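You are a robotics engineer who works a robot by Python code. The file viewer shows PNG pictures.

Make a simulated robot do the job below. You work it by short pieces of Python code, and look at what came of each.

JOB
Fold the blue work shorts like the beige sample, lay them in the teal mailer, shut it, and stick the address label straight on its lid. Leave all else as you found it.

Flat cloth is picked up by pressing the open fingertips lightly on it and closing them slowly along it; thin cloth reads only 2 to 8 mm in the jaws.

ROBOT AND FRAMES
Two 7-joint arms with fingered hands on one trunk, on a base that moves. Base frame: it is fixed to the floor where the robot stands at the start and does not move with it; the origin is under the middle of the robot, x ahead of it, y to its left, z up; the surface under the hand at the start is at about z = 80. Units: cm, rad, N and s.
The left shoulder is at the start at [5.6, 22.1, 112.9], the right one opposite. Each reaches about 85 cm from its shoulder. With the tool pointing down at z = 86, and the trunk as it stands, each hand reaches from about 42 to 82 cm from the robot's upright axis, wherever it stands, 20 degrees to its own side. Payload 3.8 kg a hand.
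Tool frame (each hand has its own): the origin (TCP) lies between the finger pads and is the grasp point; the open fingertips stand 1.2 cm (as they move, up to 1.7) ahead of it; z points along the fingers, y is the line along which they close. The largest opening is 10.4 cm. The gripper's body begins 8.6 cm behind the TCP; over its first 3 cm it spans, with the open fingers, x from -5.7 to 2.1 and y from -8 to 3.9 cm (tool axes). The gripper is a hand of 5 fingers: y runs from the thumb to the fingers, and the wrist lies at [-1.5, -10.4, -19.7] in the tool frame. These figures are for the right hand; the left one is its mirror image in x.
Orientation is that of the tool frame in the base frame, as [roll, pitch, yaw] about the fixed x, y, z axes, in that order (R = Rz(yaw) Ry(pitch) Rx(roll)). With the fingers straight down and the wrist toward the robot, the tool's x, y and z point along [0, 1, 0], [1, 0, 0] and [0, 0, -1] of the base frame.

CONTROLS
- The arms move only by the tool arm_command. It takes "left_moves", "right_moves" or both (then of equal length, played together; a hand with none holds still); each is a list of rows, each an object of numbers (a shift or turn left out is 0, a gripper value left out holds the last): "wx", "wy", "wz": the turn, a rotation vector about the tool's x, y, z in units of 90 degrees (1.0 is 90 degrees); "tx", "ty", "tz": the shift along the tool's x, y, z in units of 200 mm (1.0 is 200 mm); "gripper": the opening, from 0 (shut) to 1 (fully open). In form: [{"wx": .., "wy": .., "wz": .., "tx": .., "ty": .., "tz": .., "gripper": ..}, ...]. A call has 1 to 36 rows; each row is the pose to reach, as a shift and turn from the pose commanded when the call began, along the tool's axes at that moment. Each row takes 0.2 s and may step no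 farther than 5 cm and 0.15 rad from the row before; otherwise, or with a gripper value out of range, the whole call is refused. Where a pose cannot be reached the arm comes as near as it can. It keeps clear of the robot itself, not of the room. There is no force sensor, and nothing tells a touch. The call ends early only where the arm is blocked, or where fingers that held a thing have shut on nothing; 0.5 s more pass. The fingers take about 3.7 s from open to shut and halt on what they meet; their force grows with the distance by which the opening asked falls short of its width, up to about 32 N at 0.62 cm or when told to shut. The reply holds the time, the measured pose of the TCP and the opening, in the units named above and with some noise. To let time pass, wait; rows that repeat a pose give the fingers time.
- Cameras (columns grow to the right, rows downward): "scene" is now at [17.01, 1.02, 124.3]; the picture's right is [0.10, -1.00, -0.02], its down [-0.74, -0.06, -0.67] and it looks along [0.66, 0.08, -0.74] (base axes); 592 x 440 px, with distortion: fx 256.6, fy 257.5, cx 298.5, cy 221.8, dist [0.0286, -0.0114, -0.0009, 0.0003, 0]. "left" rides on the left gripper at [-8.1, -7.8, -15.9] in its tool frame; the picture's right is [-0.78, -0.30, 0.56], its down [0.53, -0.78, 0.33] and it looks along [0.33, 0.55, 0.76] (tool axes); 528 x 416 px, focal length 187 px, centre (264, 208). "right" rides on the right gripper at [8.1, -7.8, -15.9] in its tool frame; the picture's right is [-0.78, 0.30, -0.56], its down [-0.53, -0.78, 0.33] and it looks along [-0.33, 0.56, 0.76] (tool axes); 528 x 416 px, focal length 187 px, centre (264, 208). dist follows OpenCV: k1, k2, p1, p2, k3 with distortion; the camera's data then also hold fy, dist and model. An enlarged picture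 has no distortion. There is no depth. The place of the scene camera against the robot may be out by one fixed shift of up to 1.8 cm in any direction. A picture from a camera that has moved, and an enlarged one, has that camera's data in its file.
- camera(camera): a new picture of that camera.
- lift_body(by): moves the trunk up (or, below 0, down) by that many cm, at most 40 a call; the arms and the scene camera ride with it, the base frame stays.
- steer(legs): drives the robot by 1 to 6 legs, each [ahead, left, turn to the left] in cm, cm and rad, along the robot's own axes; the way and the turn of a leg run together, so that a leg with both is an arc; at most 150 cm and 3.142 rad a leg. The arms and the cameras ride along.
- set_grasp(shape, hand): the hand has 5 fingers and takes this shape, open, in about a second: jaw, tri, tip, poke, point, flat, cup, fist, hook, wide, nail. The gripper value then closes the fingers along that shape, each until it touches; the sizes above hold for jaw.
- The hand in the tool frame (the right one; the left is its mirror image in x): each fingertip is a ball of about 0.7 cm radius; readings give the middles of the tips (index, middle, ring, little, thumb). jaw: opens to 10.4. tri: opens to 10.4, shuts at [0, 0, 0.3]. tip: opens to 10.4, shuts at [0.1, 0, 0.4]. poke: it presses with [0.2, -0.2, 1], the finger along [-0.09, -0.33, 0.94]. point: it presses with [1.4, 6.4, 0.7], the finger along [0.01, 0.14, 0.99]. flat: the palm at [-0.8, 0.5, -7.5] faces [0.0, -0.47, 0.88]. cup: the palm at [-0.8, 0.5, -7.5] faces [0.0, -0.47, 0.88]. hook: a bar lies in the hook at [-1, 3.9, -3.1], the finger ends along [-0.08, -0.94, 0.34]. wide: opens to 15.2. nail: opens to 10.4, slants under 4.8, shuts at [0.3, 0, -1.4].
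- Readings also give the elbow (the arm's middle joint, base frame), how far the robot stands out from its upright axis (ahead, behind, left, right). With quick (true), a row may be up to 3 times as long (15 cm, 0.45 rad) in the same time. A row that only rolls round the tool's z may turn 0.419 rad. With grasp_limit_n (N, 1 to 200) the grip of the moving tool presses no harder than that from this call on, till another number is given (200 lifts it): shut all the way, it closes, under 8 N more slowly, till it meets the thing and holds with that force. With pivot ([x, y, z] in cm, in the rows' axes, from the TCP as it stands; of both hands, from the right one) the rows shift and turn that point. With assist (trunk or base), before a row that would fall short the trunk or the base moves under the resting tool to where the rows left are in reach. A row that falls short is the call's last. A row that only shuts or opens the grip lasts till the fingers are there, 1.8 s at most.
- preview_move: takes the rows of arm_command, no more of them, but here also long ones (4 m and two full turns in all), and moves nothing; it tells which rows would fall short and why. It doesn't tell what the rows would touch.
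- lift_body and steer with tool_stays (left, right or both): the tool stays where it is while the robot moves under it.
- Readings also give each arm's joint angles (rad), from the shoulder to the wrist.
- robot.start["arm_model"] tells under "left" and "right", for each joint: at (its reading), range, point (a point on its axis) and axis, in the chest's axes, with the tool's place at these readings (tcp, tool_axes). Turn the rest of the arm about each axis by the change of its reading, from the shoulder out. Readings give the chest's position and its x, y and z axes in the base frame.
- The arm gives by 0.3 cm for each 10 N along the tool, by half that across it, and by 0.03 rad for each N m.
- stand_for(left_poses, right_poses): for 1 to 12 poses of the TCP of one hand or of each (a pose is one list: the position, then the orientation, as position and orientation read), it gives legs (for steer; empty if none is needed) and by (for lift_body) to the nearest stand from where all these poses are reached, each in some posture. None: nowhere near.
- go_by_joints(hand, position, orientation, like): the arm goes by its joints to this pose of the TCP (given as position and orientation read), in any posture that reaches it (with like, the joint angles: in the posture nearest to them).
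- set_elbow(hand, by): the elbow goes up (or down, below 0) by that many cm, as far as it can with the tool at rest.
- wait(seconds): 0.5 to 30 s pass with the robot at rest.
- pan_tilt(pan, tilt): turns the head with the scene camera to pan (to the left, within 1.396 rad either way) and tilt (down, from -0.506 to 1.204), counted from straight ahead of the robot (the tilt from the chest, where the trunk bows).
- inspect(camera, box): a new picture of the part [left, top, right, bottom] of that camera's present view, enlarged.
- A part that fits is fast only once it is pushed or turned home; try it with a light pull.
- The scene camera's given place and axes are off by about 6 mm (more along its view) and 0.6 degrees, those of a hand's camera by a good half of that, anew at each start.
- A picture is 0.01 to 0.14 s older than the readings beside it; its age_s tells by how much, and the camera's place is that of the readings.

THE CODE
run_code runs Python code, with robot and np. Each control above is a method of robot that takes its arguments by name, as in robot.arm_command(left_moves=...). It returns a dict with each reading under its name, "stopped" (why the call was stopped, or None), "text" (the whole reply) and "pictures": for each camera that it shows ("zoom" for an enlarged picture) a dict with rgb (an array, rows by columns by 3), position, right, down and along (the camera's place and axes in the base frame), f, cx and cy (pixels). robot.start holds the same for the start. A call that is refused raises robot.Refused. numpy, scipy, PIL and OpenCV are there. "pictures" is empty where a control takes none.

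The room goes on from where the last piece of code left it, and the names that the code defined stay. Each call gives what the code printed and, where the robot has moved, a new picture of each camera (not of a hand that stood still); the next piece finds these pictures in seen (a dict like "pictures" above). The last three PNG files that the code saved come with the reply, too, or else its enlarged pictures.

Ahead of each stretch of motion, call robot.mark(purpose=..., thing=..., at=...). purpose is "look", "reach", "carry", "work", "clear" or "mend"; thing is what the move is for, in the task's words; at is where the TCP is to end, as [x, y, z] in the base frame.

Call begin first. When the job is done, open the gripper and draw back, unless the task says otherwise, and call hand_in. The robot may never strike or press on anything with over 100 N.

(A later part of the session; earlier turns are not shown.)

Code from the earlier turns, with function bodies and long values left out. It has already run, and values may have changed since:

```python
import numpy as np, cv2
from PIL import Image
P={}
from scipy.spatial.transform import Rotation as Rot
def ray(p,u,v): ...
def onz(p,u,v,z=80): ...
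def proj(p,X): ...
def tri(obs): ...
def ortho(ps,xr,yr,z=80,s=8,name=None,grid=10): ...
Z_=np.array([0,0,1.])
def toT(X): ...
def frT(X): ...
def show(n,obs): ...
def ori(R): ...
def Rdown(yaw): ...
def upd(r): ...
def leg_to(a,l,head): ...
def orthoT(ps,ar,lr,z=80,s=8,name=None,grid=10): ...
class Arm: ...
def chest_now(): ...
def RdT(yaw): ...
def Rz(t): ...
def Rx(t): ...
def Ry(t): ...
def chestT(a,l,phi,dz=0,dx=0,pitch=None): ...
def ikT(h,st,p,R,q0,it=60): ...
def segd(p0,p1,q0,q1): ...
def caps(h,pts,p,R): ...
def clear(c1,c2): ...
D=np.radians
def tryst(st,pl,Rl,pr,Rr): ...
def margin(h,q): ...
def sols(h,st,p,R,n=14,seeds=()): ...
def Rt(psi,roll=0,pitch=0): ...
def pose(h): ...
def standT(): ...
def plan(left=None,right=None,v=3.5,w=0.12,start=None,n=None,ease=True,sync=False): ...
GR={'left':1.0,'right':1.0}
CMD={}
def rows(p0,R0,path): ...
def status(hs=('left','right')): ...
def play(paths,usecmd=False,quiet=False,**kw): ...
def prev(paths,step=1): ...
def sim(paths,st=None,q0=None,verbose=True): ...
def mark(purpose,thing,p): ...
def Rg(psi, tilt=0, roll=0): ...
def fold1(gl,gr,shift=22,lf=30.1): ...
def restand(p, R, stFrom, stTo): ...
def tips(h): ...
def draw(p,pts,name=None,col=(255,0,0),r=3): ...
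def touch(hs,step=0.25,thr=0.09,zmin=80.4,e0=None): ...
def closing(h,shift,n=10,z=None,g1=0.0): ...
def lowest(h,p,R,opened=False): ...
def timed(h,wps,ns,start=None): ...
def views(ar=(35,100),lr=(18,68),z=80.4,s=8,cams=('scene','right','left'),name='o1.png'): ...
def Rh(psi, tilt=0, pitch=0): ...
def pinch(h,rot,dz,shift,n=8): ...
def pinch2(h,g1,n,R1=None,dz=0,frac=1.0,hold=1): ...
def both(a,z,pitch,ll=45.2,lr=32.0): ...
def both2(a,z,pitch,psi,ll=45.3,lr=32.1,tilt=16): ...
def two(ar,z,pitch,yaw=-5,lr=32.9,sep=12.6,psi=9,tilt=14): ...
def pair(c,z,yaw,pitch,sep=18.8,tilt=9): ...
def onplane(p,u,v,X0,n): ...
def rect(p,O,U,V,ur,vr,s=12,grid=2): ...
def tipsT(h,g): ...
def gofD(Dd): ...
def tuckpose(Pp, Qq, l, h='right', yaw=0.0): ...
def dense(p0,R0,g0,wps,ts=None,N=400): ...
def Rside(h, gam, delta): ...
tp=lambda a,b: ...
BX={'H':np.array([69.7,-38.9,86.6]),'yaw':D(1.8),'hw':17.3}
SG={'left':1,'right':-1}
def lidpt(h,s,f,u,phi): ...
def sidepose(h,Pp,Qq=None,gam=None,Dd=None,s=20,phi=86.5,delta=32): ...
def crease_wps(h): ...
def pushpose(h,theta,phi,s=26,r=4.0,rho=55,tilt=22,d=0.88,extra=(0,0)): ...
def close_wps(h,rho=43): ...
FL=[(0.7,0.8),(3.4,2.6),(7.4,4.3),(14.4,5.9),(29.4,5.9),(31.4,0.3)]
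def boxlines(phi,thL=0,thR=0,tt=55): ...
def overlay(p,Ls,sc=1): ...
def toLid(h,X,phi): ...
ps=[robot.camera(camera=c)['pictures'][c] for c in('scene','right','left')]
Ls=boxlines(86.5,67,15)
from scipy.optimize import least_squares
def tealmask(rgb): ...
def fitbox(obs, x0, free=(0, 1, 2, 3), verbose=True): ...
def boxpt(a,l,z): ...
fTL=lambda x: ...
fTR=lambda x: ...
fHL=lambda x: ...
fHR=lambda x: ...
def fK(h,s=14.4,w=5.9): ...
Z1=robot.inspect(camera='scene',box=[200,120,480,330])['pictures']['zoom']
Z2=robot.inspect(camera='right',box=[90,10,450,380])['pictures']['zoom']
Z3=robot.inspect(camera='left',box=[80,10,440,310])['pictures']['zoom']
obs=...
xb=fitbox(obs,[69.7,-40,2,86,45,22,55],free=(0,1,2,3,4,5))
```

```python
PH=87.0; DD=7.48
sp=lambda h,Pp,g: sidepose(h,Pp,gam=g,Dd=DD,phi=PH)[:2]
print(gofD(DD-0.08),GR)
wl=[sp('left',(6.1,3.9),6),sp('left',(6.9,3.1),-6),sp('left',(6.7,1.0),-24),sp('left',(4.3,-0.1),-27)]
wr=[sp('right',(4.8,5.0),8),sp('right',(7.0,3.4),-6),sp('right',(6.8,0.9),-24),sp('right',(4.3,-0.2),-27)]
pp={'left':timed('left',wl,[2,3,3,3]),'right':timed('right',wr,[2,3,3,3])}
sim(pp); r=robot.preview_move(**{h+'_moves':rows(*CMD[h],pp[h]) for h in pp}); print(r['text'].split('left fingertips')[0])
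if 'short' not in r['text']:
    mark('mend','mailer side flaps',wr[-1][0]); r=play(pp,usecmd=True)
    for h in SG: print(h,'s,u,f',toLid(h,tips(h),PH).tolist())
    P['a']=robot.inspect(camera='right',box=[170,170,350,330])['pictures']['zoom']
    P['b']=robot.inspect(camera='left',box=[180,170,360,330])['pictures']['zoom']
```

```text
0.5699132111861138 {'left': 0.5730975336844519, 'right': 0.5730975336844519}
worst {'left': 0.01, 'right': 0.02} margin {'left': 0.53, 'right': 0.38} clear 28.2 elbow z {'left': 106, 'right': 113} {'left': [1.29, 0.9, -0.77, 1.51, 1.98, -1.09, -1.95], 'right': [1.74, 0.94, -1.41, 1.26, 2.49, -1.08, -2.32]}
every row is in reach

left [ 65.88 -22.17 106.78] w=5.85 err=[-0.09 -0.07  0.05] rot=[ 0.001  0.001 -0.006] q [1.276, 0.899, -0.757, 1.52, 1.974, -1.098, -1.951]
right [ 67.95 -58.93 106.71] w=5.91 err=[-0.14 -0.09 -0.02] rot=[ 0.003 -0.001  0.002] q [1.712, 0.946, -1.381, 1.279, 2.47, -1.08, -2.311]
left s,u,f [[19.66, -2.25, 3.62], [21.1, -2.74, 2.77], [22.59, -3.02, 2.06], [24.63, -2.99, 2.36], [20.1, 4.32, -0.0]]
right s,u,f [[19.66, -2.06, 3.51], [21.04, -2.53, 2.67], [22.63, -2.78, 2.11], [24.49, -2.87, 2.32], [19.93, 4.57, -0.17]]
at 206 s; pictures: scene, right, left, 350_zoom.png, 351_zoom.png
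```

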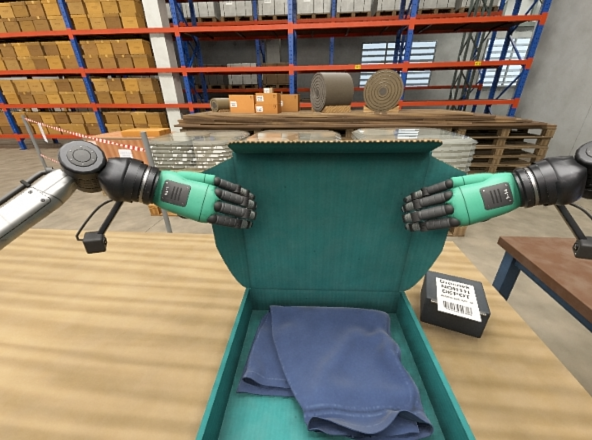

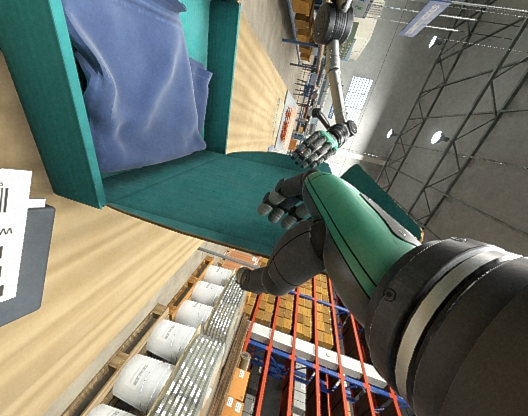

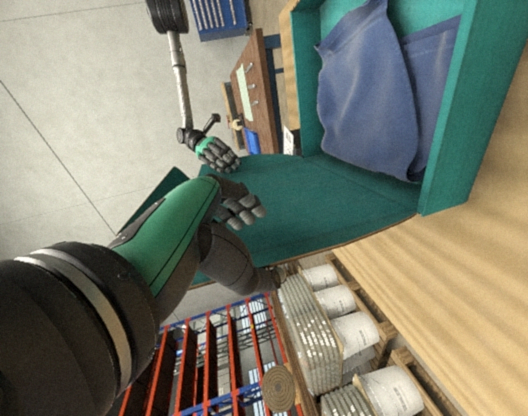

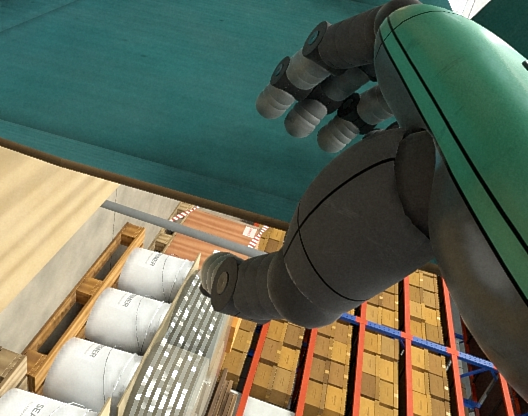

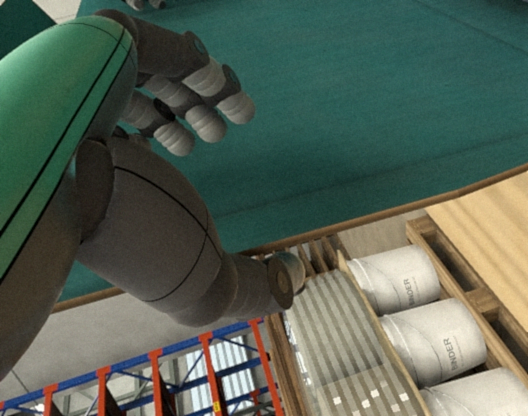

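```python
seq=[((3.85,1.0),-10),((2.75,2.6),3),((1.0,3.65),12),((-0.5,3.65),11),((-1.55,3.3),8)]
pp={h:timed(h,[sp(h,a,g) for a,g in seq],[3,3,3,2,2]) for h in SG}
for h in SG: pp[h]+=[pp[h][-1]]
sim(pp); r=robot.preview_move(**{h+'_moves':rows(*CMD[h],pp[h]) for h in pp}); print(r['text'].split('left fingertips')[0])
if 'short' not in r['text']:
    mark('work','mailer side flaps',pp['right'][-1][0]); r=play(pp,usecmd=True)
    for h in SG: print(h,'s,u,f',toLid(h,tips(h),PH).tolist())
```

```text
worst {'left': 0.01, 'right': 0.02} margin {'left': 0.54, 'right': 0.45} clear 16.1 elbow z {'left': 106, 'right': 113} {'left': [1.38, 0.85, -1.0, 1.94, 0.92, -0.91, -0.65], 'right': [2.08, 0.99, -1.84, 1.86, 1.32, -0.46, -0.72]}
every row is in reach

left [ 65.   -28.42 106.61] w=6.0 err=[-0.11  0.11  0.06] rot=[ 0.002 -0.001  0.005] q [1.372, 0.864, -0.997, 1.957, 0.908, -0.92, -0.641]
right [ 66.3  -52.84 106.63] w=5.93 err=[-0.13 -0.27  0.08] rot=[ 0.005 -0.002 -0.008] q [2.124, 0.991, -1.885, 1.88, 1.299, -0.44, -0.675]
left s,u,f [[19.42, -8.82, 2.61], [20.87, -8.76, 1.63], [22.36, -8.62, 0.87], [24.39, -8.85, 1.12], [20.01, -1.39, 3.4]]
right s,u,f [[19.54, -8.59, 2.64], [20.92, -8.53, 1.66], [22.4, -8.51, 1.02], [24.37, -8.68, 1.15], [20.02, -1.06, 3.48]]
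at 210 s; pictures: scene, right, left
```

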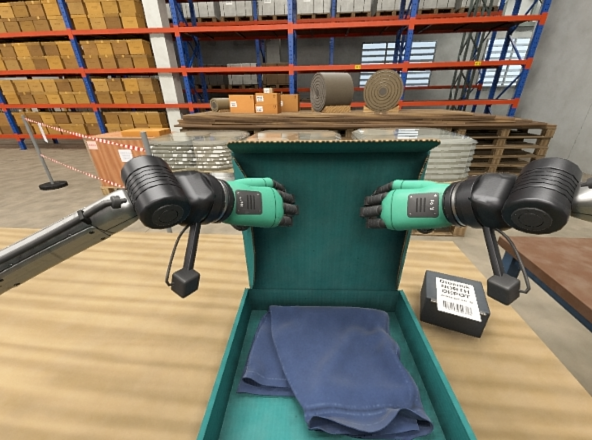

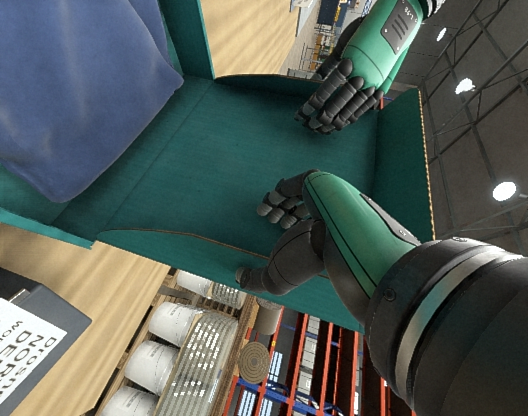

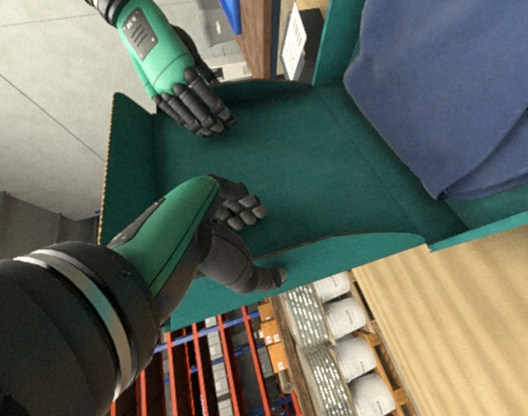

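```python
def handsph(h,p,R,g):
    sx=1 if h=='right' else -1; yf=0.73+5.18*g; out=[]
    for nm,x,z in(('index',0.6,0.4),('middle',-1.1,0.38),('ring',-2.78,0.0),('little',-4.3,-1.25-0.6*g)):
        ch=[np.array([x,yf,z]),np.array([x,2.0+4.3*g,z-1.9]),np.array([x,3.3+2.6*g,-4.6+min(z,0)*0.6]),np.array([x,2.8,-8.3])]
        for k,(a,b) in enumerate(zip(ch[:-1],ch[1:])):
            for t in(0,0.33,0.66): out.append((nm+str(k),a+(b-a)*t,0.7+0.1*k))
    ch=[np.array([0,-yf,0.3]),np.array([0,-2.2-3.8*g,-1.4]),np.array([0.3,-4.1-1.2*g,-4.5]),np.array([0.3,-3.6,-8.5])]
    for k,(a,b) in enumerate(zip(ch[:-1],ch[1:])):
        for t in(0,0.33,0.66): out.append(('thumb'+str(k),a+(b-a)*t,(0.72,0.9,1.7)[k]))
    for x in(-3.8,-1.7,0.3): out.append(('palm',np.array([x,1.7,-9.8]),2.0))
    out+= [('body',np.array([-1.6,-3,-12.5]),4.0),('wrist',np.array([-1.5,-7,-16]),4.0),('wrist',np.array([-1.5,-10.4,-19.7]),4.8),('cam',np.array([8.1,-7.8,-15.9]),3.0)]
    return [o[0] for o in out],np.array([o[1]*[sx,1,1] for o in out])@R.T+p,np.array([o[2] for o in out])
def quadd(X,O,U,V,lu,lv):
    d=X-O; a=np.clip(d@U,0,lu); b=np.clip(d@V,0,lv); return np.linalg.norm(d-a[:,None]*U-b[:,None]*V,axis=1)-0.15
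def unit(v): return v/np.linalg.norm(v)
def panels(phi,thL,thR,tt):
    o={}; O=lidpt('right',0,0,0,phi); E=unit(lidpt('right',1,0,0,phi)-O); Lv=unit(lidpt('left',0,0,0,phi)-O); Nn=unit(lidpt('right',0,1,0,phi)-O)
    o['lid']=(O,E,Lv,32.3,34.6); o['tuck']=(O+32.3*E+0.4*Lv,np.cos(D(tt))*E+np.sin(D(tt))*Nn,Lv,6,33.8)
    for h,t in(('left',thL),('right',thR)): o['flap'+h]=(lidpt(h,8,0,0,phi),E,np.cos(D(t))*Lv*SG[h]+np.sin(D(t))*Nn,22.5,5.9)
    Av=unit(boxpt(1,0,0)-boxpt(0,0,0))
    for h in SG: o['wall'+h]=(boxpt(-32.6,SG[h]*18.45,-6.6),Av,Z_,32.6,6.2)
    o['front']=(boxpt(-32.6,-18.7,-6.6),Lv,Z_,37.4,6.2)
    return o
def chk(h,pose_,pan,lim=0.6):
    nm,X,r=handsph(h,*pose_); out=[]
    for k,v in pan.items():
        d=quadd(X,*v)-r; i=d.argmin()
        if d[i]<lim: out.append((k,nm[i],round(float(d[i]),2)))
    i=(X[:,2]-r).argmin()
    if X[i,2]-r[i]<82: out.append(('table',nm[i],round(float(X[i,2]-r[i]-80),2)))
    return out
def outpath(h):
    return timed(h,[(*sp(h,(2.4,4.2),5),GR[h]),(*sp(h,(5,9),-6),0.5),(*pushpose(h,58,87,extra=(2.6,4.0),tilt=40,rho=38)[:2],0.2),pushpose(h,58,87,extra=(2.2,0),tilt=32,rho=43)],[3,3,6,4])
pp={h:outpath(h) for h in SG}
pan=panels(87,58,58,55)
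for i,x in enumerate(pp['left']): print(i,chk('left',x,pan,0.8),end=' | ')
print(); sim(pp); r=robot.preview_move(**{h+'_moves':rows(*CMD[h],pp[h]) for h in pp}); print(r['text'].split('left fingertips')[0])
def maxstep(path,st):
    ps=[st[0]]+[x[0] for x in path]; Rs=Rot.from_matrix([st[1]]+[x[1] for x in path])
    return round(float(np.linalg.norm(np.diff(ps,axis=0),axis=1).max()),2),round(float((Rs[:-1].inv()*Rs[1:]).magnitude().max()),3)
print(maxstep(pp['left'],CMD['left']))
for th,ph,kw in [(58,86,dict(tilt=32)),(75,72,dict(tilt=30)),(92,57,dict(tilt=27)),(99,42,dict(tilt=24)),(99,27,dict(r=3.5,tilt=20)),(98,13.5,dict(r=3.2,tilt=16))]:
    print(th,ph,chk('left',pushpose('left',th,ph,rho=43,**kw),panels(ph,th,th,55),0.7))
```

```text
0 [('lid', 'ring0', 0.23)] | 1 [('lid', 'ring0', 0.69), ('flapleft', 'thumb0', 0.0)] | 2 [('flapleft', 'thumb0', -0.68)] | 3 [('flapleft', 'thumb0', -0.2)] | 4 [] | 5 [] | 6 [] | 7 [] | 8 [] | 9 [('flapleft', 'ring0', 0.64)] | 10 [] | 11 [] | 12 [] | 13 [] | 14 [] | 15 [] | 
worst {'left': 0.01, 'right': 0.01} margin {'left': 0.4, 'right': 0.03} clear 19.0 elbow z {'left': 107, 'right': 113} {'left': [1.25, 1.04, -0.74, 1.45, 2.43, -0.93, -1.43], 'right': [1.68, 1.0, -1.31, 1.12, 2.83, -1.1, -1.73]}
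every row is in reach

(2.66, 0.121)
58 86 [('flapleft', 'index1', -0.42)]
75 72 [('flapleft', 'index0', 0.03)]
92 57 [('flapleft', 'index0', 0.03)]
99 42 [('flapleft', 'index1', 0.01)]
99 27 [('lid', 'middle1', 0.37), ('flapleft', 'index1', -0.04)]
98 13.5 [('lid', 'index1', 0.21), ('flapleft', 'index1', -0.04)]
at 210 s; pictures: scene
```

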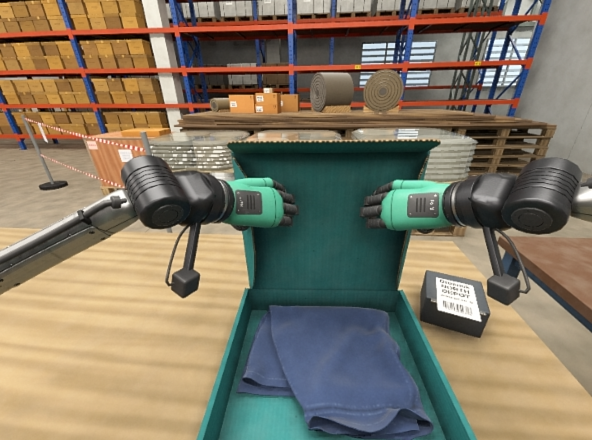

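```python
RHO=54
def outpath(h):
    return timed(h,[(*sp(h,(3.4,3.2),4),GR[h]),(*sp(h,(5.4,5.0),0),GR[h]),(*sp(h,(5.8,9.3),-8),0.48),(*pushpose(h,58,87,extra=(2.8,4.0),tilt=42,rho=46)[:2],0.2),pushpose(h,58,87,extra=(2.2,0),tilt=36,rho=RHO)],[3,2,3,6,4])
def downwps(h,th0=58):
    return [pushpose(h,th0,86,tilt=36,rho=RHO),pushpose(h,78,72,tilt=33,rho=RHO),pushpose(h,94,57,tilt=29,rho=RHO),pushpose(h,99,42,r=3.8,tilt=24,rho=RHO),pushpose(h,99,27,r=3.5,tilt=20,rho=RHO),pushpose(h,98,13.5,r=3.1,tilt=16,rho=RHO)]
pp={h:outpath(h) for h in SG}
pd_={h:timed(h,downwps(h),[2,3,3,3,3,3],pp[h][-1][:2]) for h in SG}
tp={h:pp[h]+pd_[h] for h in SG}
sim(tp); r=robot.preview_move(**{h+'_moves':rows(*CMD[h],tp[h]) for h in tp}); print(r['text'].split('left fingertips')[0])
print(maxstep(pp['left'],CMD['left']),maxstep(pp['right'],CMD['right']))
for i,x in enumerate(pp['left']): print(i,chk('left',x,pan,0.8),end=' | ')
print()
for (th,ph),w in zip([(58,86),(78,72),(94,57),(99,42),(99,27),(98,13.5)],downwps('left')): print(th,ph,chk('left',w,panels(ph,th,th,55),0.5))
```

```text
worst {'left': 0.02, 'right': 0.02} margin {'left': 0.03, 'right': 0.03} clear 19.9 elbow z {'left': 99, 'right': 99} {'left': [-0.09, 1.11, -0.12, 1.95, 2.75, -0.92, -1.97], 'right': [0.13, 1.11, -0.24, 1.72, 2.75, -1.17, -1.93]}
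every row is in reach

(2.04, 0.14) (2.05, 0.14)
0 [('lid', 'ring0', 0.09), ('flapleft', 'thumb0', 0.48)] | 1 [('lid', 'ring0', 0.23), ('flapleft', 'thumb0', -0.84)] | 2 [('lid', 'ring0', 0.47), ('flapleft', 'thumb1', -0.13)] | 3 [] | 4 [] | 5 [] | 6 [] | 7 [] | 8 [] | 9 [] | 10 [] | 11 [] | 12 [] | 13 [] | 14 [] | 15 [] | 16 [] | 17 [] | 
58 86 [('flapleft', 'index1', -0.17)]
78 72 [('flapleft', 'index0', 0.03)]
94 57 [('flapleft', 'index0', 0.03)]
99 42 [('flapleft', 'index0', 0.03)]
99 27 [('flapleft', 'index0', 0.03)]
98 13.5 [('flapleft', 'index0', 0.03)]
at 210 s; pictures: scene
```

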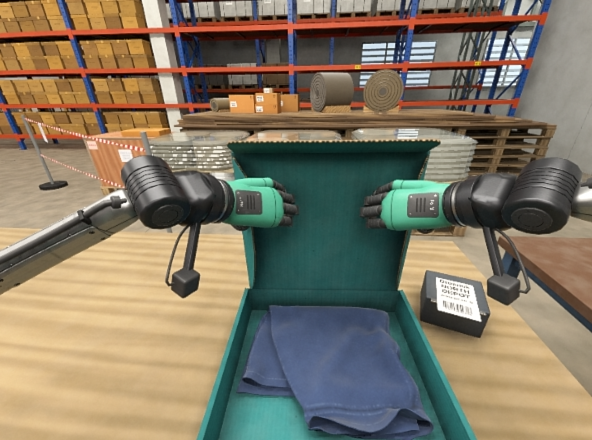

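```python
mark('reach','mailer side flaps',pp['right'][-1][0]); r=play(pp,usecmd=True)
for h in SG: print(h,'s,u,f',toLid(h,tips(h),PH).tolist())
Z1=robot.inspect(camera='scene',box=[200,120,480,330])['pictures']['zoom']
```

```text
STOPPED stopped in row 3 (left hand): the held thing left the tool; the commanded pose is now the measured one
time: 210.5
left_position: [68.98, 1.28, 106.61]
left_orientation: [3.139, -1.016, 0.511]
left_gripper_width: 5.45
left_shape: jaw
left_fingertips: [[-0.63, 3.71, 0.39], [1.12, 3.78, 0.37], [2.78, 3.74, 0.15], [4.29, 3.9, -1.24], [0.02, -3.12, 0.26]]
left_joint angles: [1.335, 1.007, -0.951, 1.958, 1.134, -0.813, -0.855]
left_elbow: [21.11, 14.69, 107.81]
right_position: [82.75, -28.59, 106.61]
right_orientation: [3.128, 1.017, -2.798]
right_gripper_width: 5.34
right_shape: jaw
right_fingertips: [[0.56, 3.63, 0.37], [-1.12, 3.71, 0.38], [-2.72, 3.69, 0.18], [-4.23, 3.93, -1.2], [0.19, -3.04, 0
left [ 64.61 -24.2  106.61] w=5.45 q [1.335, 1.007, -0.951, 1.958, 1.134, -0.813, -0.855]
right [ 66.41 -57.05 106.61] w=5.34 q [2.08, 1.1, -1.84, 1.833, 1.71, -0.431, -1.187]
left s,u,f [[19.46, -4.62, 3.03], [20.91, -4.62, 2.04], [22.4, -4.53, 1.28], [24.43, -4.72, 1.55], [20.09, 2.21, 3.29]]
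right s,u,f [[19.55, -4.41, 3.0], [20.92, -4.41, 2.03], [22.36, -4.33, 1.29], [24.38, -4.59, 1.55], [19.87, 2.26, 3.37]]
at 211 s; pictures: scene, right, left, 361_zoom.png
```

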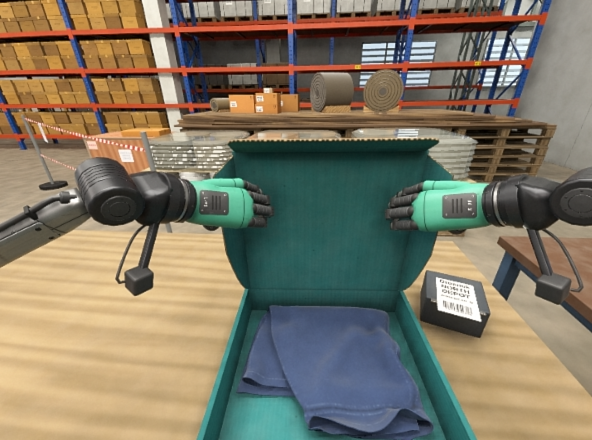

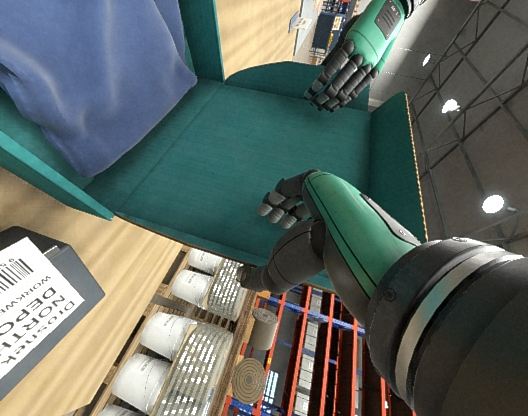

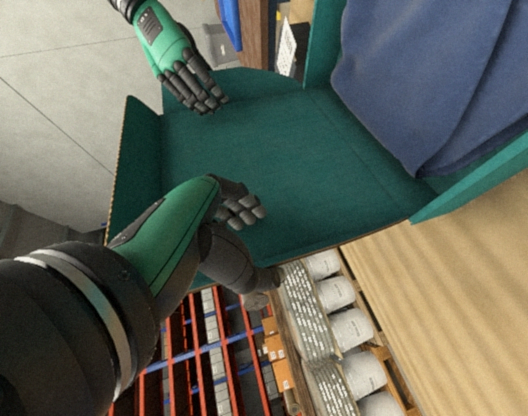

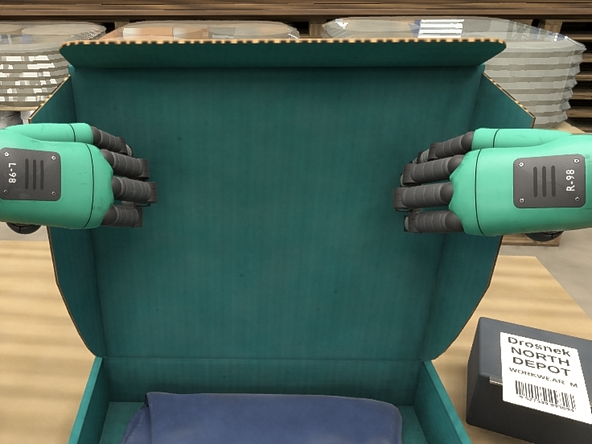

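```python
def outpath(h):
    return timed(h,[(*sp(h,(4.6,3.4),3),0.62),(*sp(h,(5.6,5.4),0),0.62),(*sp(h,(5.8,9.3),-8),0.52),(*pushpose(h,58,87,extra=(2.8,4.0),tilt=42,rho=46)[:2],0.22),pushpose(h,58,87,extra=(2.2,0),tilt=36,rho=RHO)],[2,2,3,6,5])
pp={h:outpath(h) for h in SG}
r=play(pp)
for h in SG: print(h,'s,u,f',toLid(h,tips(h),PH).tolist())
Z1=robot.inspect(camera='scene',box=[200,120,480,330])['pictures']['zoom']
```

```text
left [ 64.57 -17.23 112.23] w=0.0 err=[0.05 0.   0.01] rot=[ 0.001  0.003 -0.   ] q [0.962, 0.99, -0.463, 1.525, 2.485, -0.82, -1.508]
right [ 67.11 -63.86 112.25] w=0.0 err=[ 0.04 -0.01  0.03] rot=[-0.003 -0.001 -0.003] q [1.288, 0.981, -0.836, 1.218, 2.758, -1.018, -1.71]
left s,u,f [[25.78, 5.21, 2.89], [26.17, 6.1, 1.5], [26.91, 7.07, 0.36], [28.18, 8.5, -0.26], [25.09, 6.29, 2.44]]
right s,u,f [[25.75, 5.17, 2.81], [26.33, 5.99, 1.55], [26.97, 7.12, 0.39], [28.25, 8.47, -0.19], [25.21, 6.21, 2.59]]
at 215 s; pictures: scene, right, left, 364_zoom.png
```

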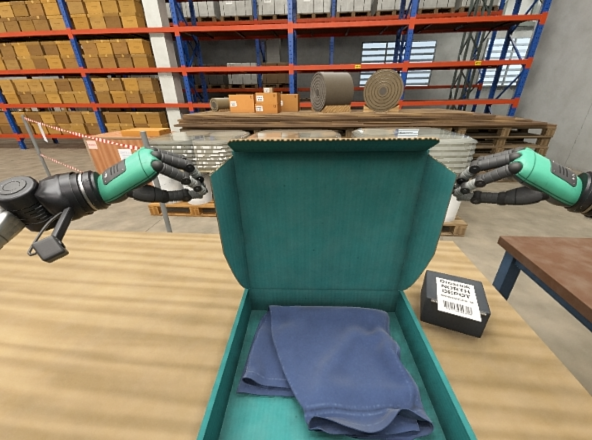

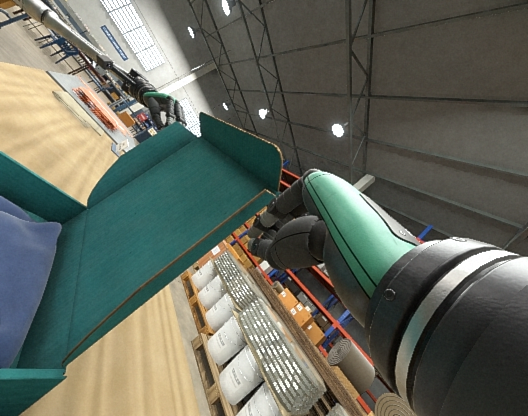

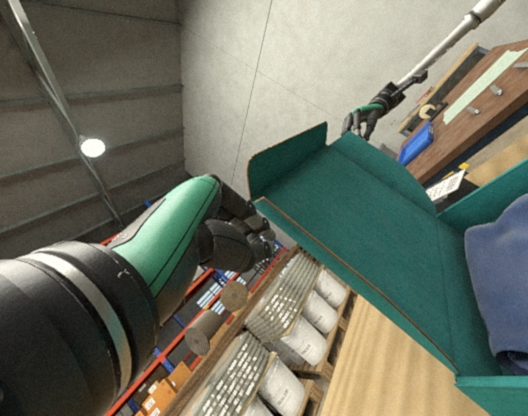

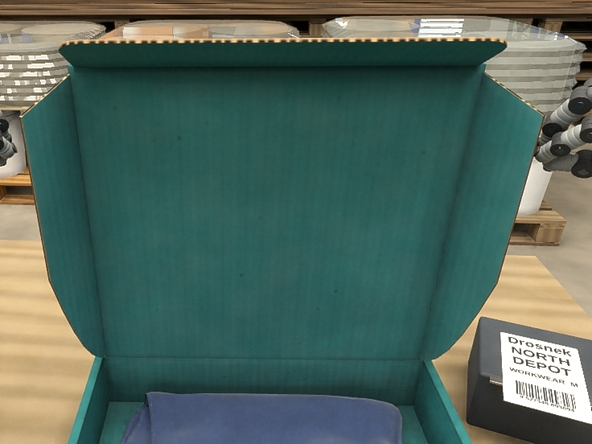

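```python
c,l=seen['right'],seen['left']
obs=[(Z1,fTL,69,66),(Z1,fTR,486,64),(Z1,fHL,103,356),(Z1,fHR,423,360),(Z1,fK('left'),49,281),(Z1,fK('right'),497,283),(Z1,fK('left',29.4),20,114),(Z1,fK('right',29.4),543,115),
     (c,fHL,87,207),(c,fHR,66,366),(c,fTL,199,137),(c,fK('left',29.4),179,122),(c,fK('right',29.4),265,190),(c,fTR,277,194),
     (l,fHL,456,373),(l,fHR,437,213),(l,fTR,327,146),(l,fK('right',29.4),349,132),(l,fK('left',29.4),262,198),(l,fTL,252,201)]
xb=fitbox(obs,list(xb[:4])+[55,55,55],free=(0,1,2,3,4,5))
for h in SG: print(h,'s,u,f',toLid(h,tips(h),xb[3]).tolist())
Ls=boxlines(*xb[3:6])
Image.fromarray(np.hstack([overlay(c,Ls,2)[150:832,0:650],overlay(l,Ls,2)[150:832,400:1056]])).save('o2.png')
Image.fromarray(overlay(seen['scene'],Ls,2)[200:880,300:1000]).save('o3.png')
```

```text
[ 69.6  -39.91   3.42  88.94  60.54  57.08  55.  ] [0.35 0.73 0.38 0.77 0.29 0.59 0.6  0.5  0.99 0.15 0.4  0.77 0.78 0.6
 0.58 0.63 1.83 1.7  0.38 1.12]
left s,u,f [[25.66, 4.8, 3.45], [26.1, 5.69, 2.07], [26.87, 6.66, 0.96], [28.17, 8.08, 0.37], [24.99, 5.89, 2.97]]
right s,u,f [[25.64, 5.57, 3.59], [26.26, 6.4, 2.35], [26.94, 7.53, 1.22], [28.24, 8.88, 0.69], [25.11, 6.61, 3.36]]
at 215 s; pictures: o2.png, o3.png
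```

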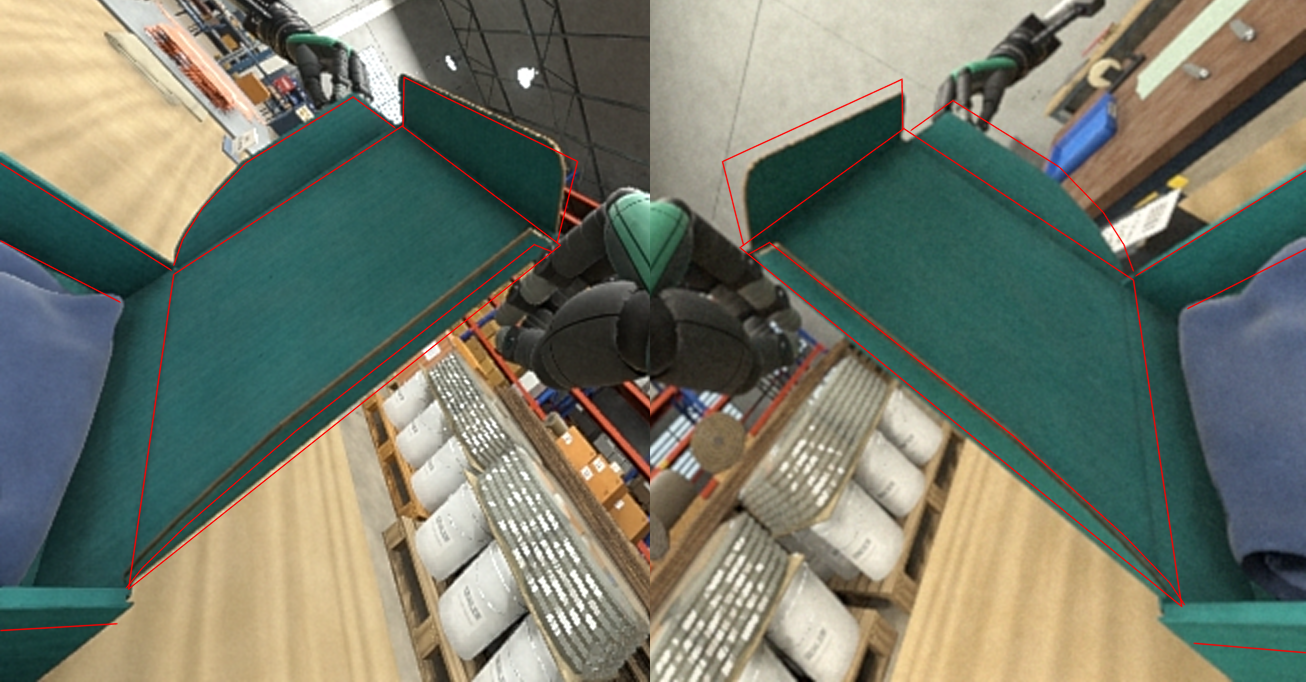

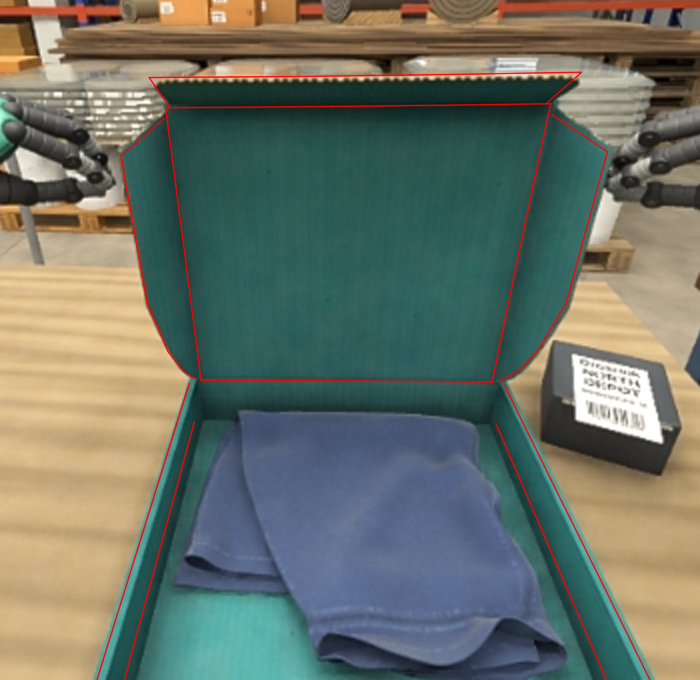

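```python
BX['H']=np.array([69.7,-40.15,86.6]); BX['yaw']=D(3.3); BX['hw']=17.4
def downwps(h):
    return [pushpose(h,60,87.5,r=3.8,tilt=36,rho=RHO),pushpose(h,80,74,r=3.8,tilt=33,rho=RHO),pushpose(h,95,58,r=3.7,tilt=29,rho=RHO),pushpose(h,100,42,r=3.6,tilt=24,rho=RHO),pushpose(h,100,27,r=3.4,tilt=20,rho=RHO),pushpose(h,99,13.5,r=3.1,tilt=16,rho=RHO)]
pd_={h:timed(h,downwps(h)[:4],[3,5,4,5]) for h in SG}
sim(pd_); r=robot.preview_move(**{h+'_moves':rows(*CMD[h],pd_[h]) for h in pd_}); print(r['text'].split('left fingertips')[0])
if 'short' not in r['text']:
    mark('work','mailer lid',pd_['right'][-1][0]); r=play(pd_,usecmd=True)
    for h in SG: print(h,'s,u,f',toLid(h,tips(h),42).tolist())
    ps=[robot.camera(camera=c)['pictures'][c] for c in('scene','right','left')]
    Ls=boxlines(42,100,100)
    Image.fromarray(np.hstack([overlay(ps[1],Ls,1),overlay(ps[2],Ls,1),overlay(ps[0],Ls,1)[24:]])).save('o2.png')
```

```text
worst {'left': 0.02, 'right': 0.01} margin {'left': 0.09, 'right': 0.03} clear 29.1 elbow z {'left': 102, 'right': 103} {'left': [-0.05, 1.2, 0.09, 2.1, 2.77, -0.73, -1.76], 'right': [0.23, 1.22, -0.13, 1.86, 2.83, -0.98, -1.79]}
every row is in reach

left [ 47.21 -22.82 101.05] w=0.0 err=[-0.04  0.03  0.03] rot=[-0.004 -0.001 -0.   ] q [0.005, 0.937, 0.168, 2.101, 2.409, -0.857, -1.491]
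right [ 49.32 -59.97 101.05] w=0.0 err=[-0.08 -0.05  0.03] rot=[-0.005 -0.    -0.002] q [0.208, 0.915, 0.096, 1.869, 2.442, -1.112, -1.506]
left s,u,f [[25.8, 0.82, 4.23], [24.91, 1.27, 2.66], [24.39, 1.83, 1.27], [24.5, 3.13, -0.27], [24.86, 1.63, 4.03]]
right s,u,f [[25.85, 0.56, 4.23], [25.1, 0.97, 2.58], [24.45, 1.87, 1.26], [24.6, 3.1, -0.24], [25.34, 1.53, 3.55]]
at 219 s; pictures: scene, right, left, o2.png
```

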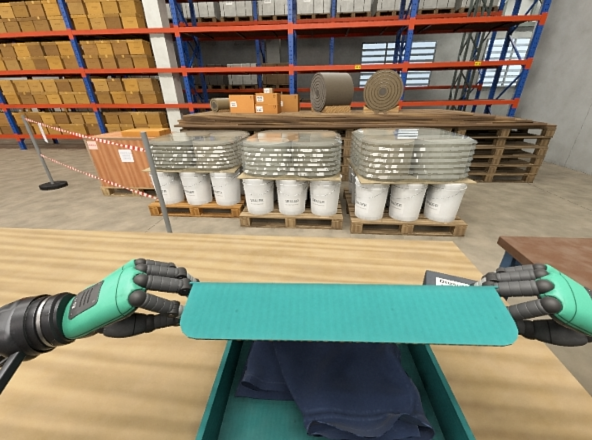

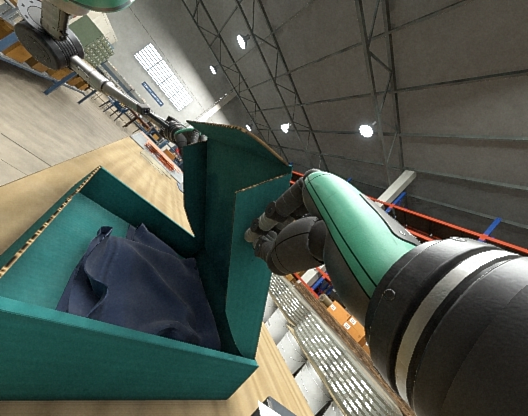

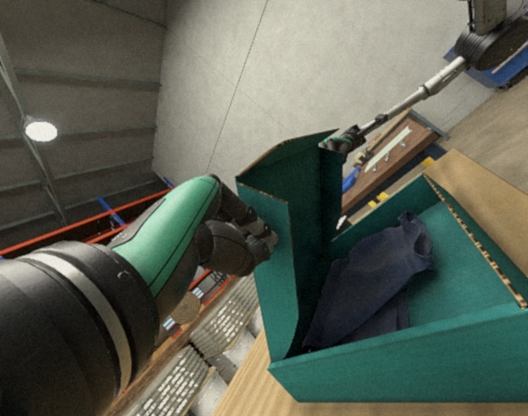

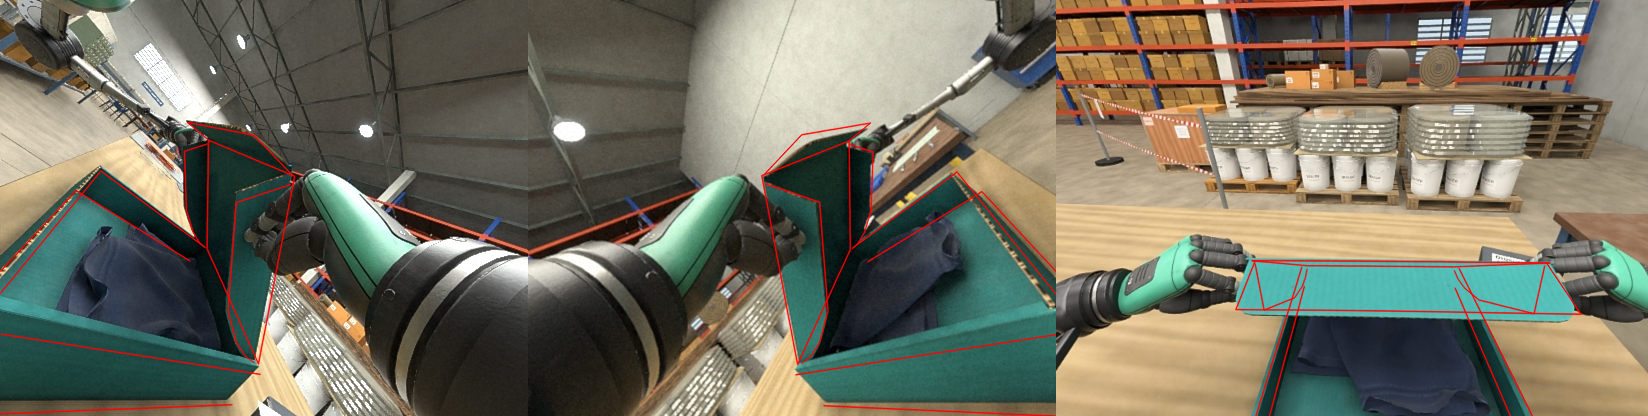

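```python
import inspect as _i
print(status())
print(BX)
r=robot.camera(camera='scene'); P['c0']=r['pictures']['scene']
from PIL import Image
Image.fromarray(P['c0']['rgb']).resize((1184,880)).save('c0.png')
```

```text
left [ 47.21 -22.82 101.05] w=0.0 err=[-0.04  0.03  0.03] rot=[-0.004 -0.001 -0.   ] q [0.005, 0.937, 0.168, 2.101, 2.409, -0.857, -1.491]
right [ 49.32 -59.97 101.05] w=0.0 err=[-0.08 -0.05  0.03] rot=[-0.005 -0.    -0.002] q [0.208, 0.915, 0.096, 1.869, 2.442, -1.112, -1.506]
None
{'H': array([ 69.7 , -40.15,  86.6 ]), 'yaw': np.float64(0.05759586531581287), 'hw': 17.4}
at 219 s; pictures: c0.png
```

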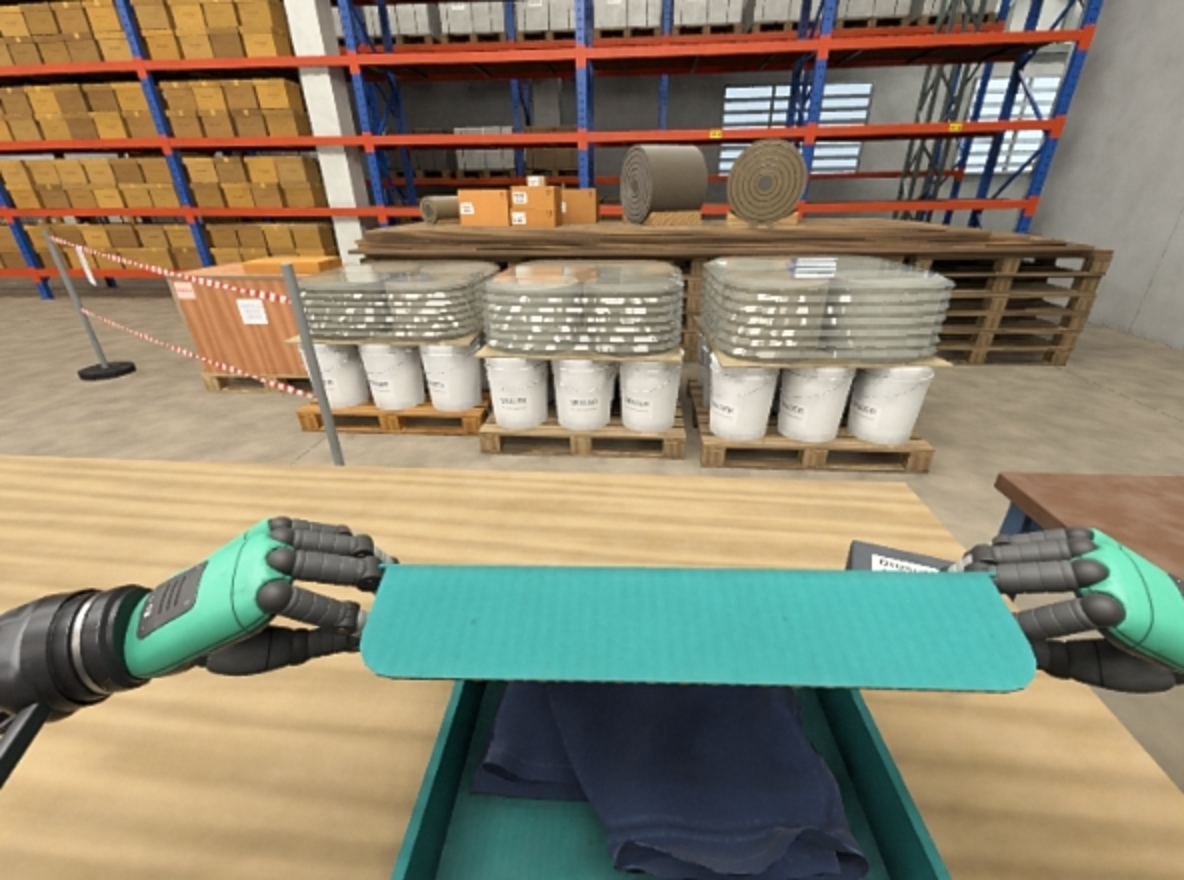

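```python
mark('look','teal mailer front wall',pose('right')[0])
upd(robot.pan_tilt(pan=0.08,tilt=0.8))
pd_={h:timed(h,downwps(h)[4:],[4,4]) for h in SG}
for h in SG:
    print(h,[np.round(x[0],1).tolist() for x in pd_[h]])
r=robot.preview_move(left_moves=rows(*CMD['left'],pd_['left']),right_moves=rows(*CMD['right'],pd_['right']))
print(r['text'][:1500])
for h in SG:
    for k,phi in((3,27),(7,13.5)):
        print(h,phi,chk(h,pd_[h][k],panels(phi,100,100,55)))
```

```text
left [[46.4, -22.9, 99.5], [45.5, -23.0, 98.0], [44.9, -23.0, 96.5], [44.3, -23.0, 95.0], [43.9, -23.0, 93.6], [43.6, -23.0, 92.1], [43.3, -23.0, 90.7], [43.1, -23.0, 89.3]]
right [[48.5, -60.0, 99.5], [47.7, -60.0, 98.0], [47.0, -60.1, 96.5], [46.5, -60.1, 95.0], [46.1, -60.1, 93.6], [45.7, -60.2, 92.1], [45.4, -60.2, 90.7], [45.3, -60.2, 89.3]]
every row is in reach
left fingertips at the last pose, as now bent (base frame): [[48.2, -6.1, 89.0], [49.6, -5.1, 89.5], [50.7, -4.1, 90.1], [51.3, -2.5, 91.2], [48.6, -5.0, 88.6]]
right fingertips at the last pose, as now bent (base frame): [[63.4, -39.1, 89.0], [65.3, -38.6, 89.6], [66.8, -38.6, 90.1], [68.2, -39.2, 91.2], [64.6, -39.4, 89.1]]
left 27 [('flapleft', 'index0', 0.03)]
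left 13.5 [('flapleft', 'index0', 0.08)]
right 27 [('flapright', 'index0', 0.03)]
right 13.5 [('flapright', 'index0', 0.08)]
at 220 s; pictures: scene
```

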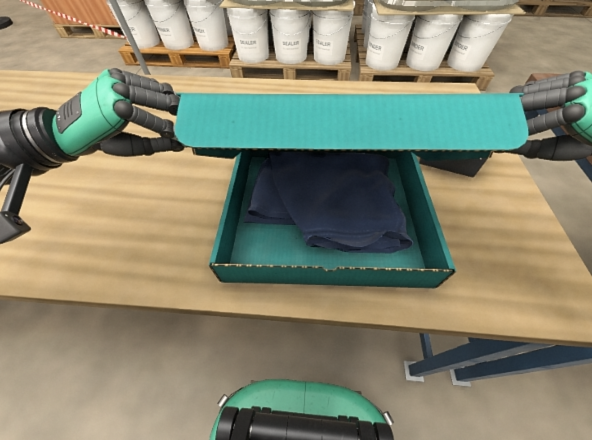

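```python
mark('work','teal mailer lid, side flaps going in',pd_['right'][-1][0])
play({h:pd_[h][:4] for h in SG},usecmd=True)
ims=[]
for c in('left','right'):
    p=robot.camera(camera=c)['pictures'][c]; P['d27'+c]=p
    ims.append(overlay(p,boxlines(27,100,100,55),2))
Image.fromarray(np.vstack(ims)).save('ov.png')
```

```text
left [ 44.33 -22.96  95.1 ] w=0.0 err=[-0.01  0.04  0.06] rot=[-0.005 -0.003 -0.   ] q [-0.126, 0.862, 0.166, 2.072, 2.409, -0.96, -1.614]
right [ 46.47 -60.11  95.07] w=0.0 err=[-0.02 -0.01  0.03] rot=[-0.    -0.004 -0.   ] q [0.073, 0.873, 0.106, 1.841, 2.449, -1.204, -1.616]
at 222 s; pictures: scene, right, left, ov.png
```

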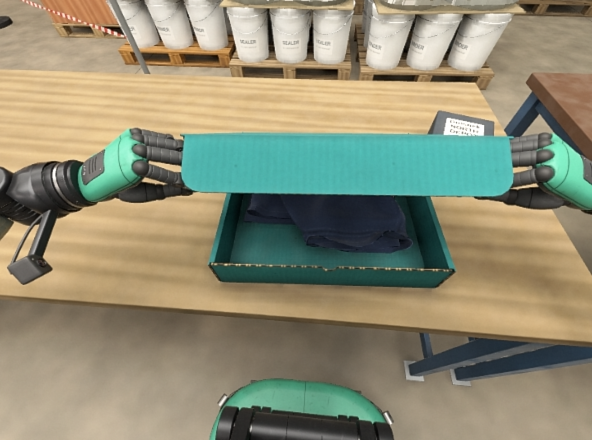

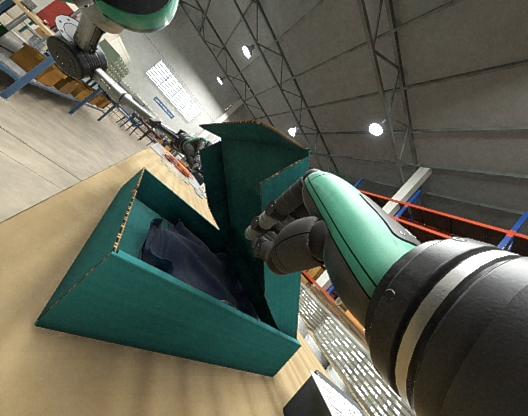

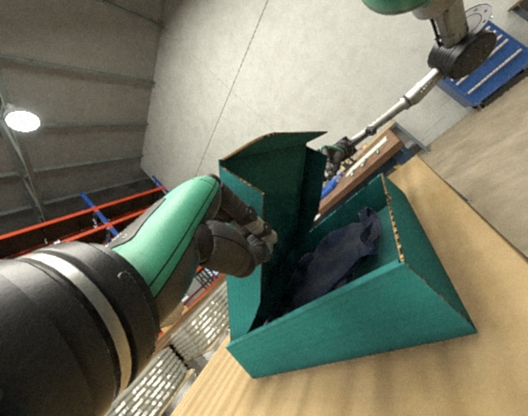

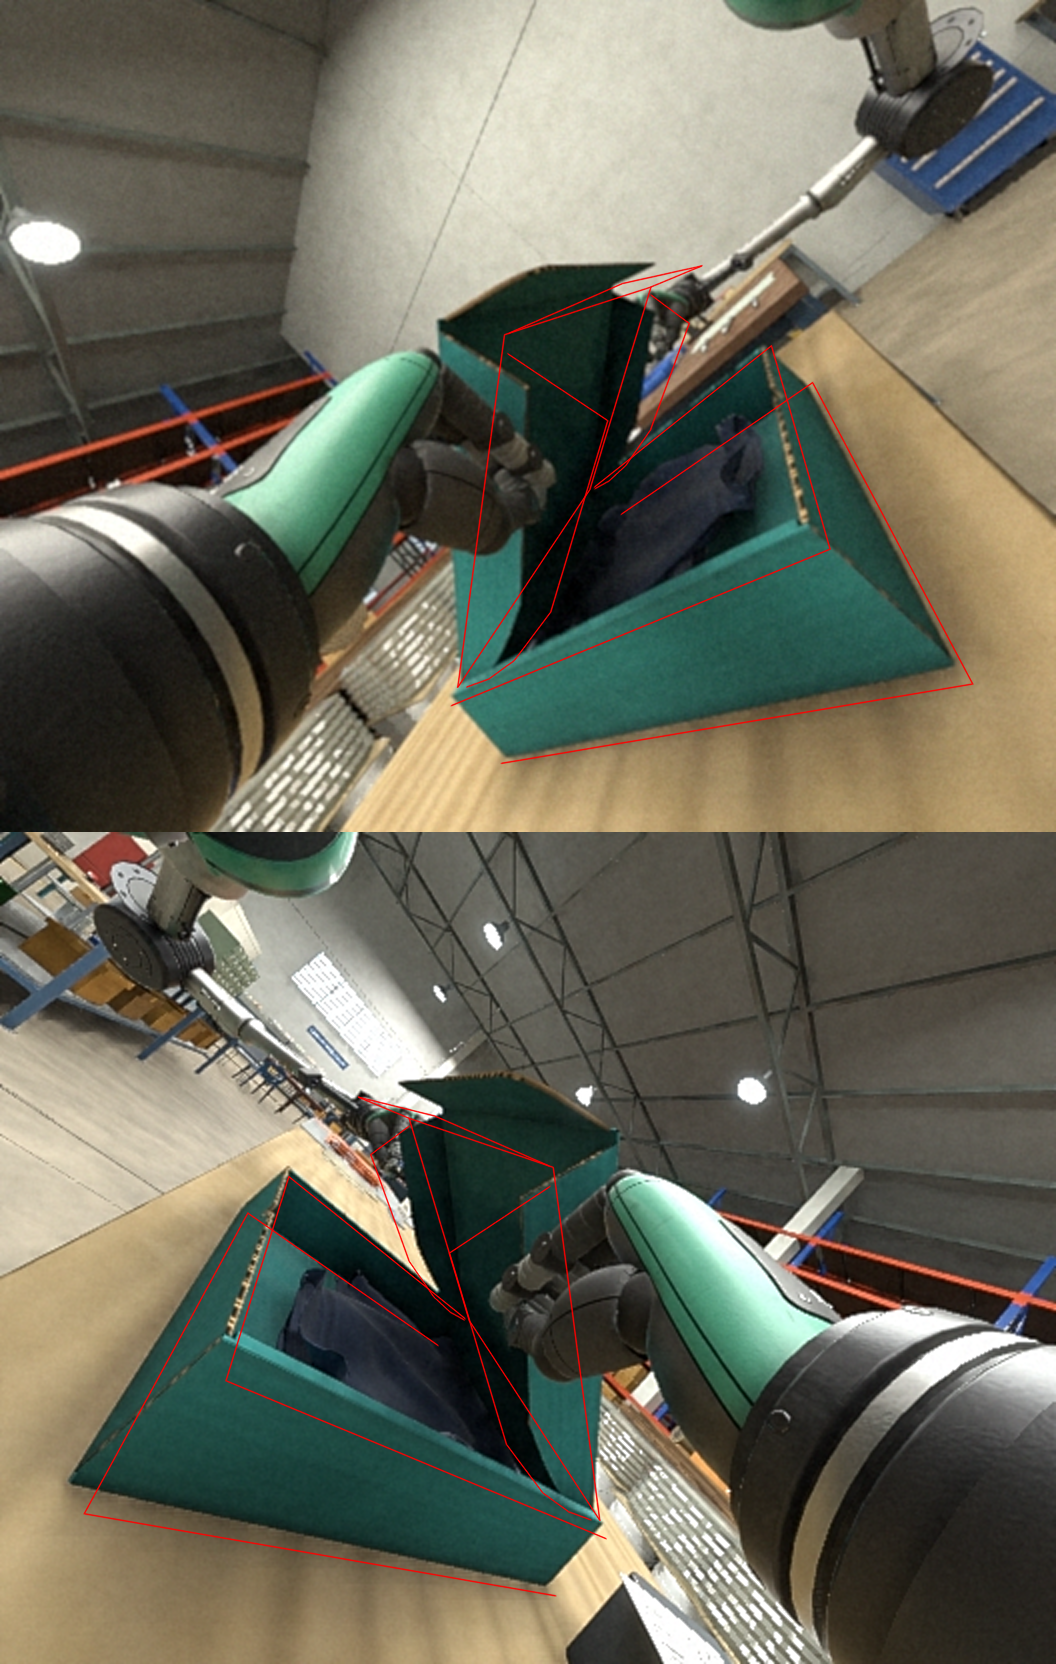

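```python
print(FL)
a=robot.inspect(camera='right',box=[220,140,340,240])['pictures']['zoom']; P['zr1']=a
b=robot.inspect(camera='right',box=[220,200,320,370])['pictures']['zoom']; P['zr2']=b
c=robot.inspect(camera='left',box=[205,200,305,370])['pictures']['zoom']; P['zl2']=c
print(b['rgb'].shape,c['rgb'].shape)
Image.fromarray(np.hstack([c['rgb'],b['rgb']])).save('z1.png')
ims=[overlay(P['d27'+c_],boxlines(34,97,97,55),2) for c_ in('left','right')]
Image.fromarray(np.vstack(ims)).save('ov.png')
```

```text
[(0.7, 0.8), (3.4, 2.6), (7.4, 4.3), (14.4, 5.9), (29.4, 5.9), (31.4, 0.3)]
(416, 528, 3) (416, 528, 3)
at 222 s; pictures: z1.png, ov.png
```

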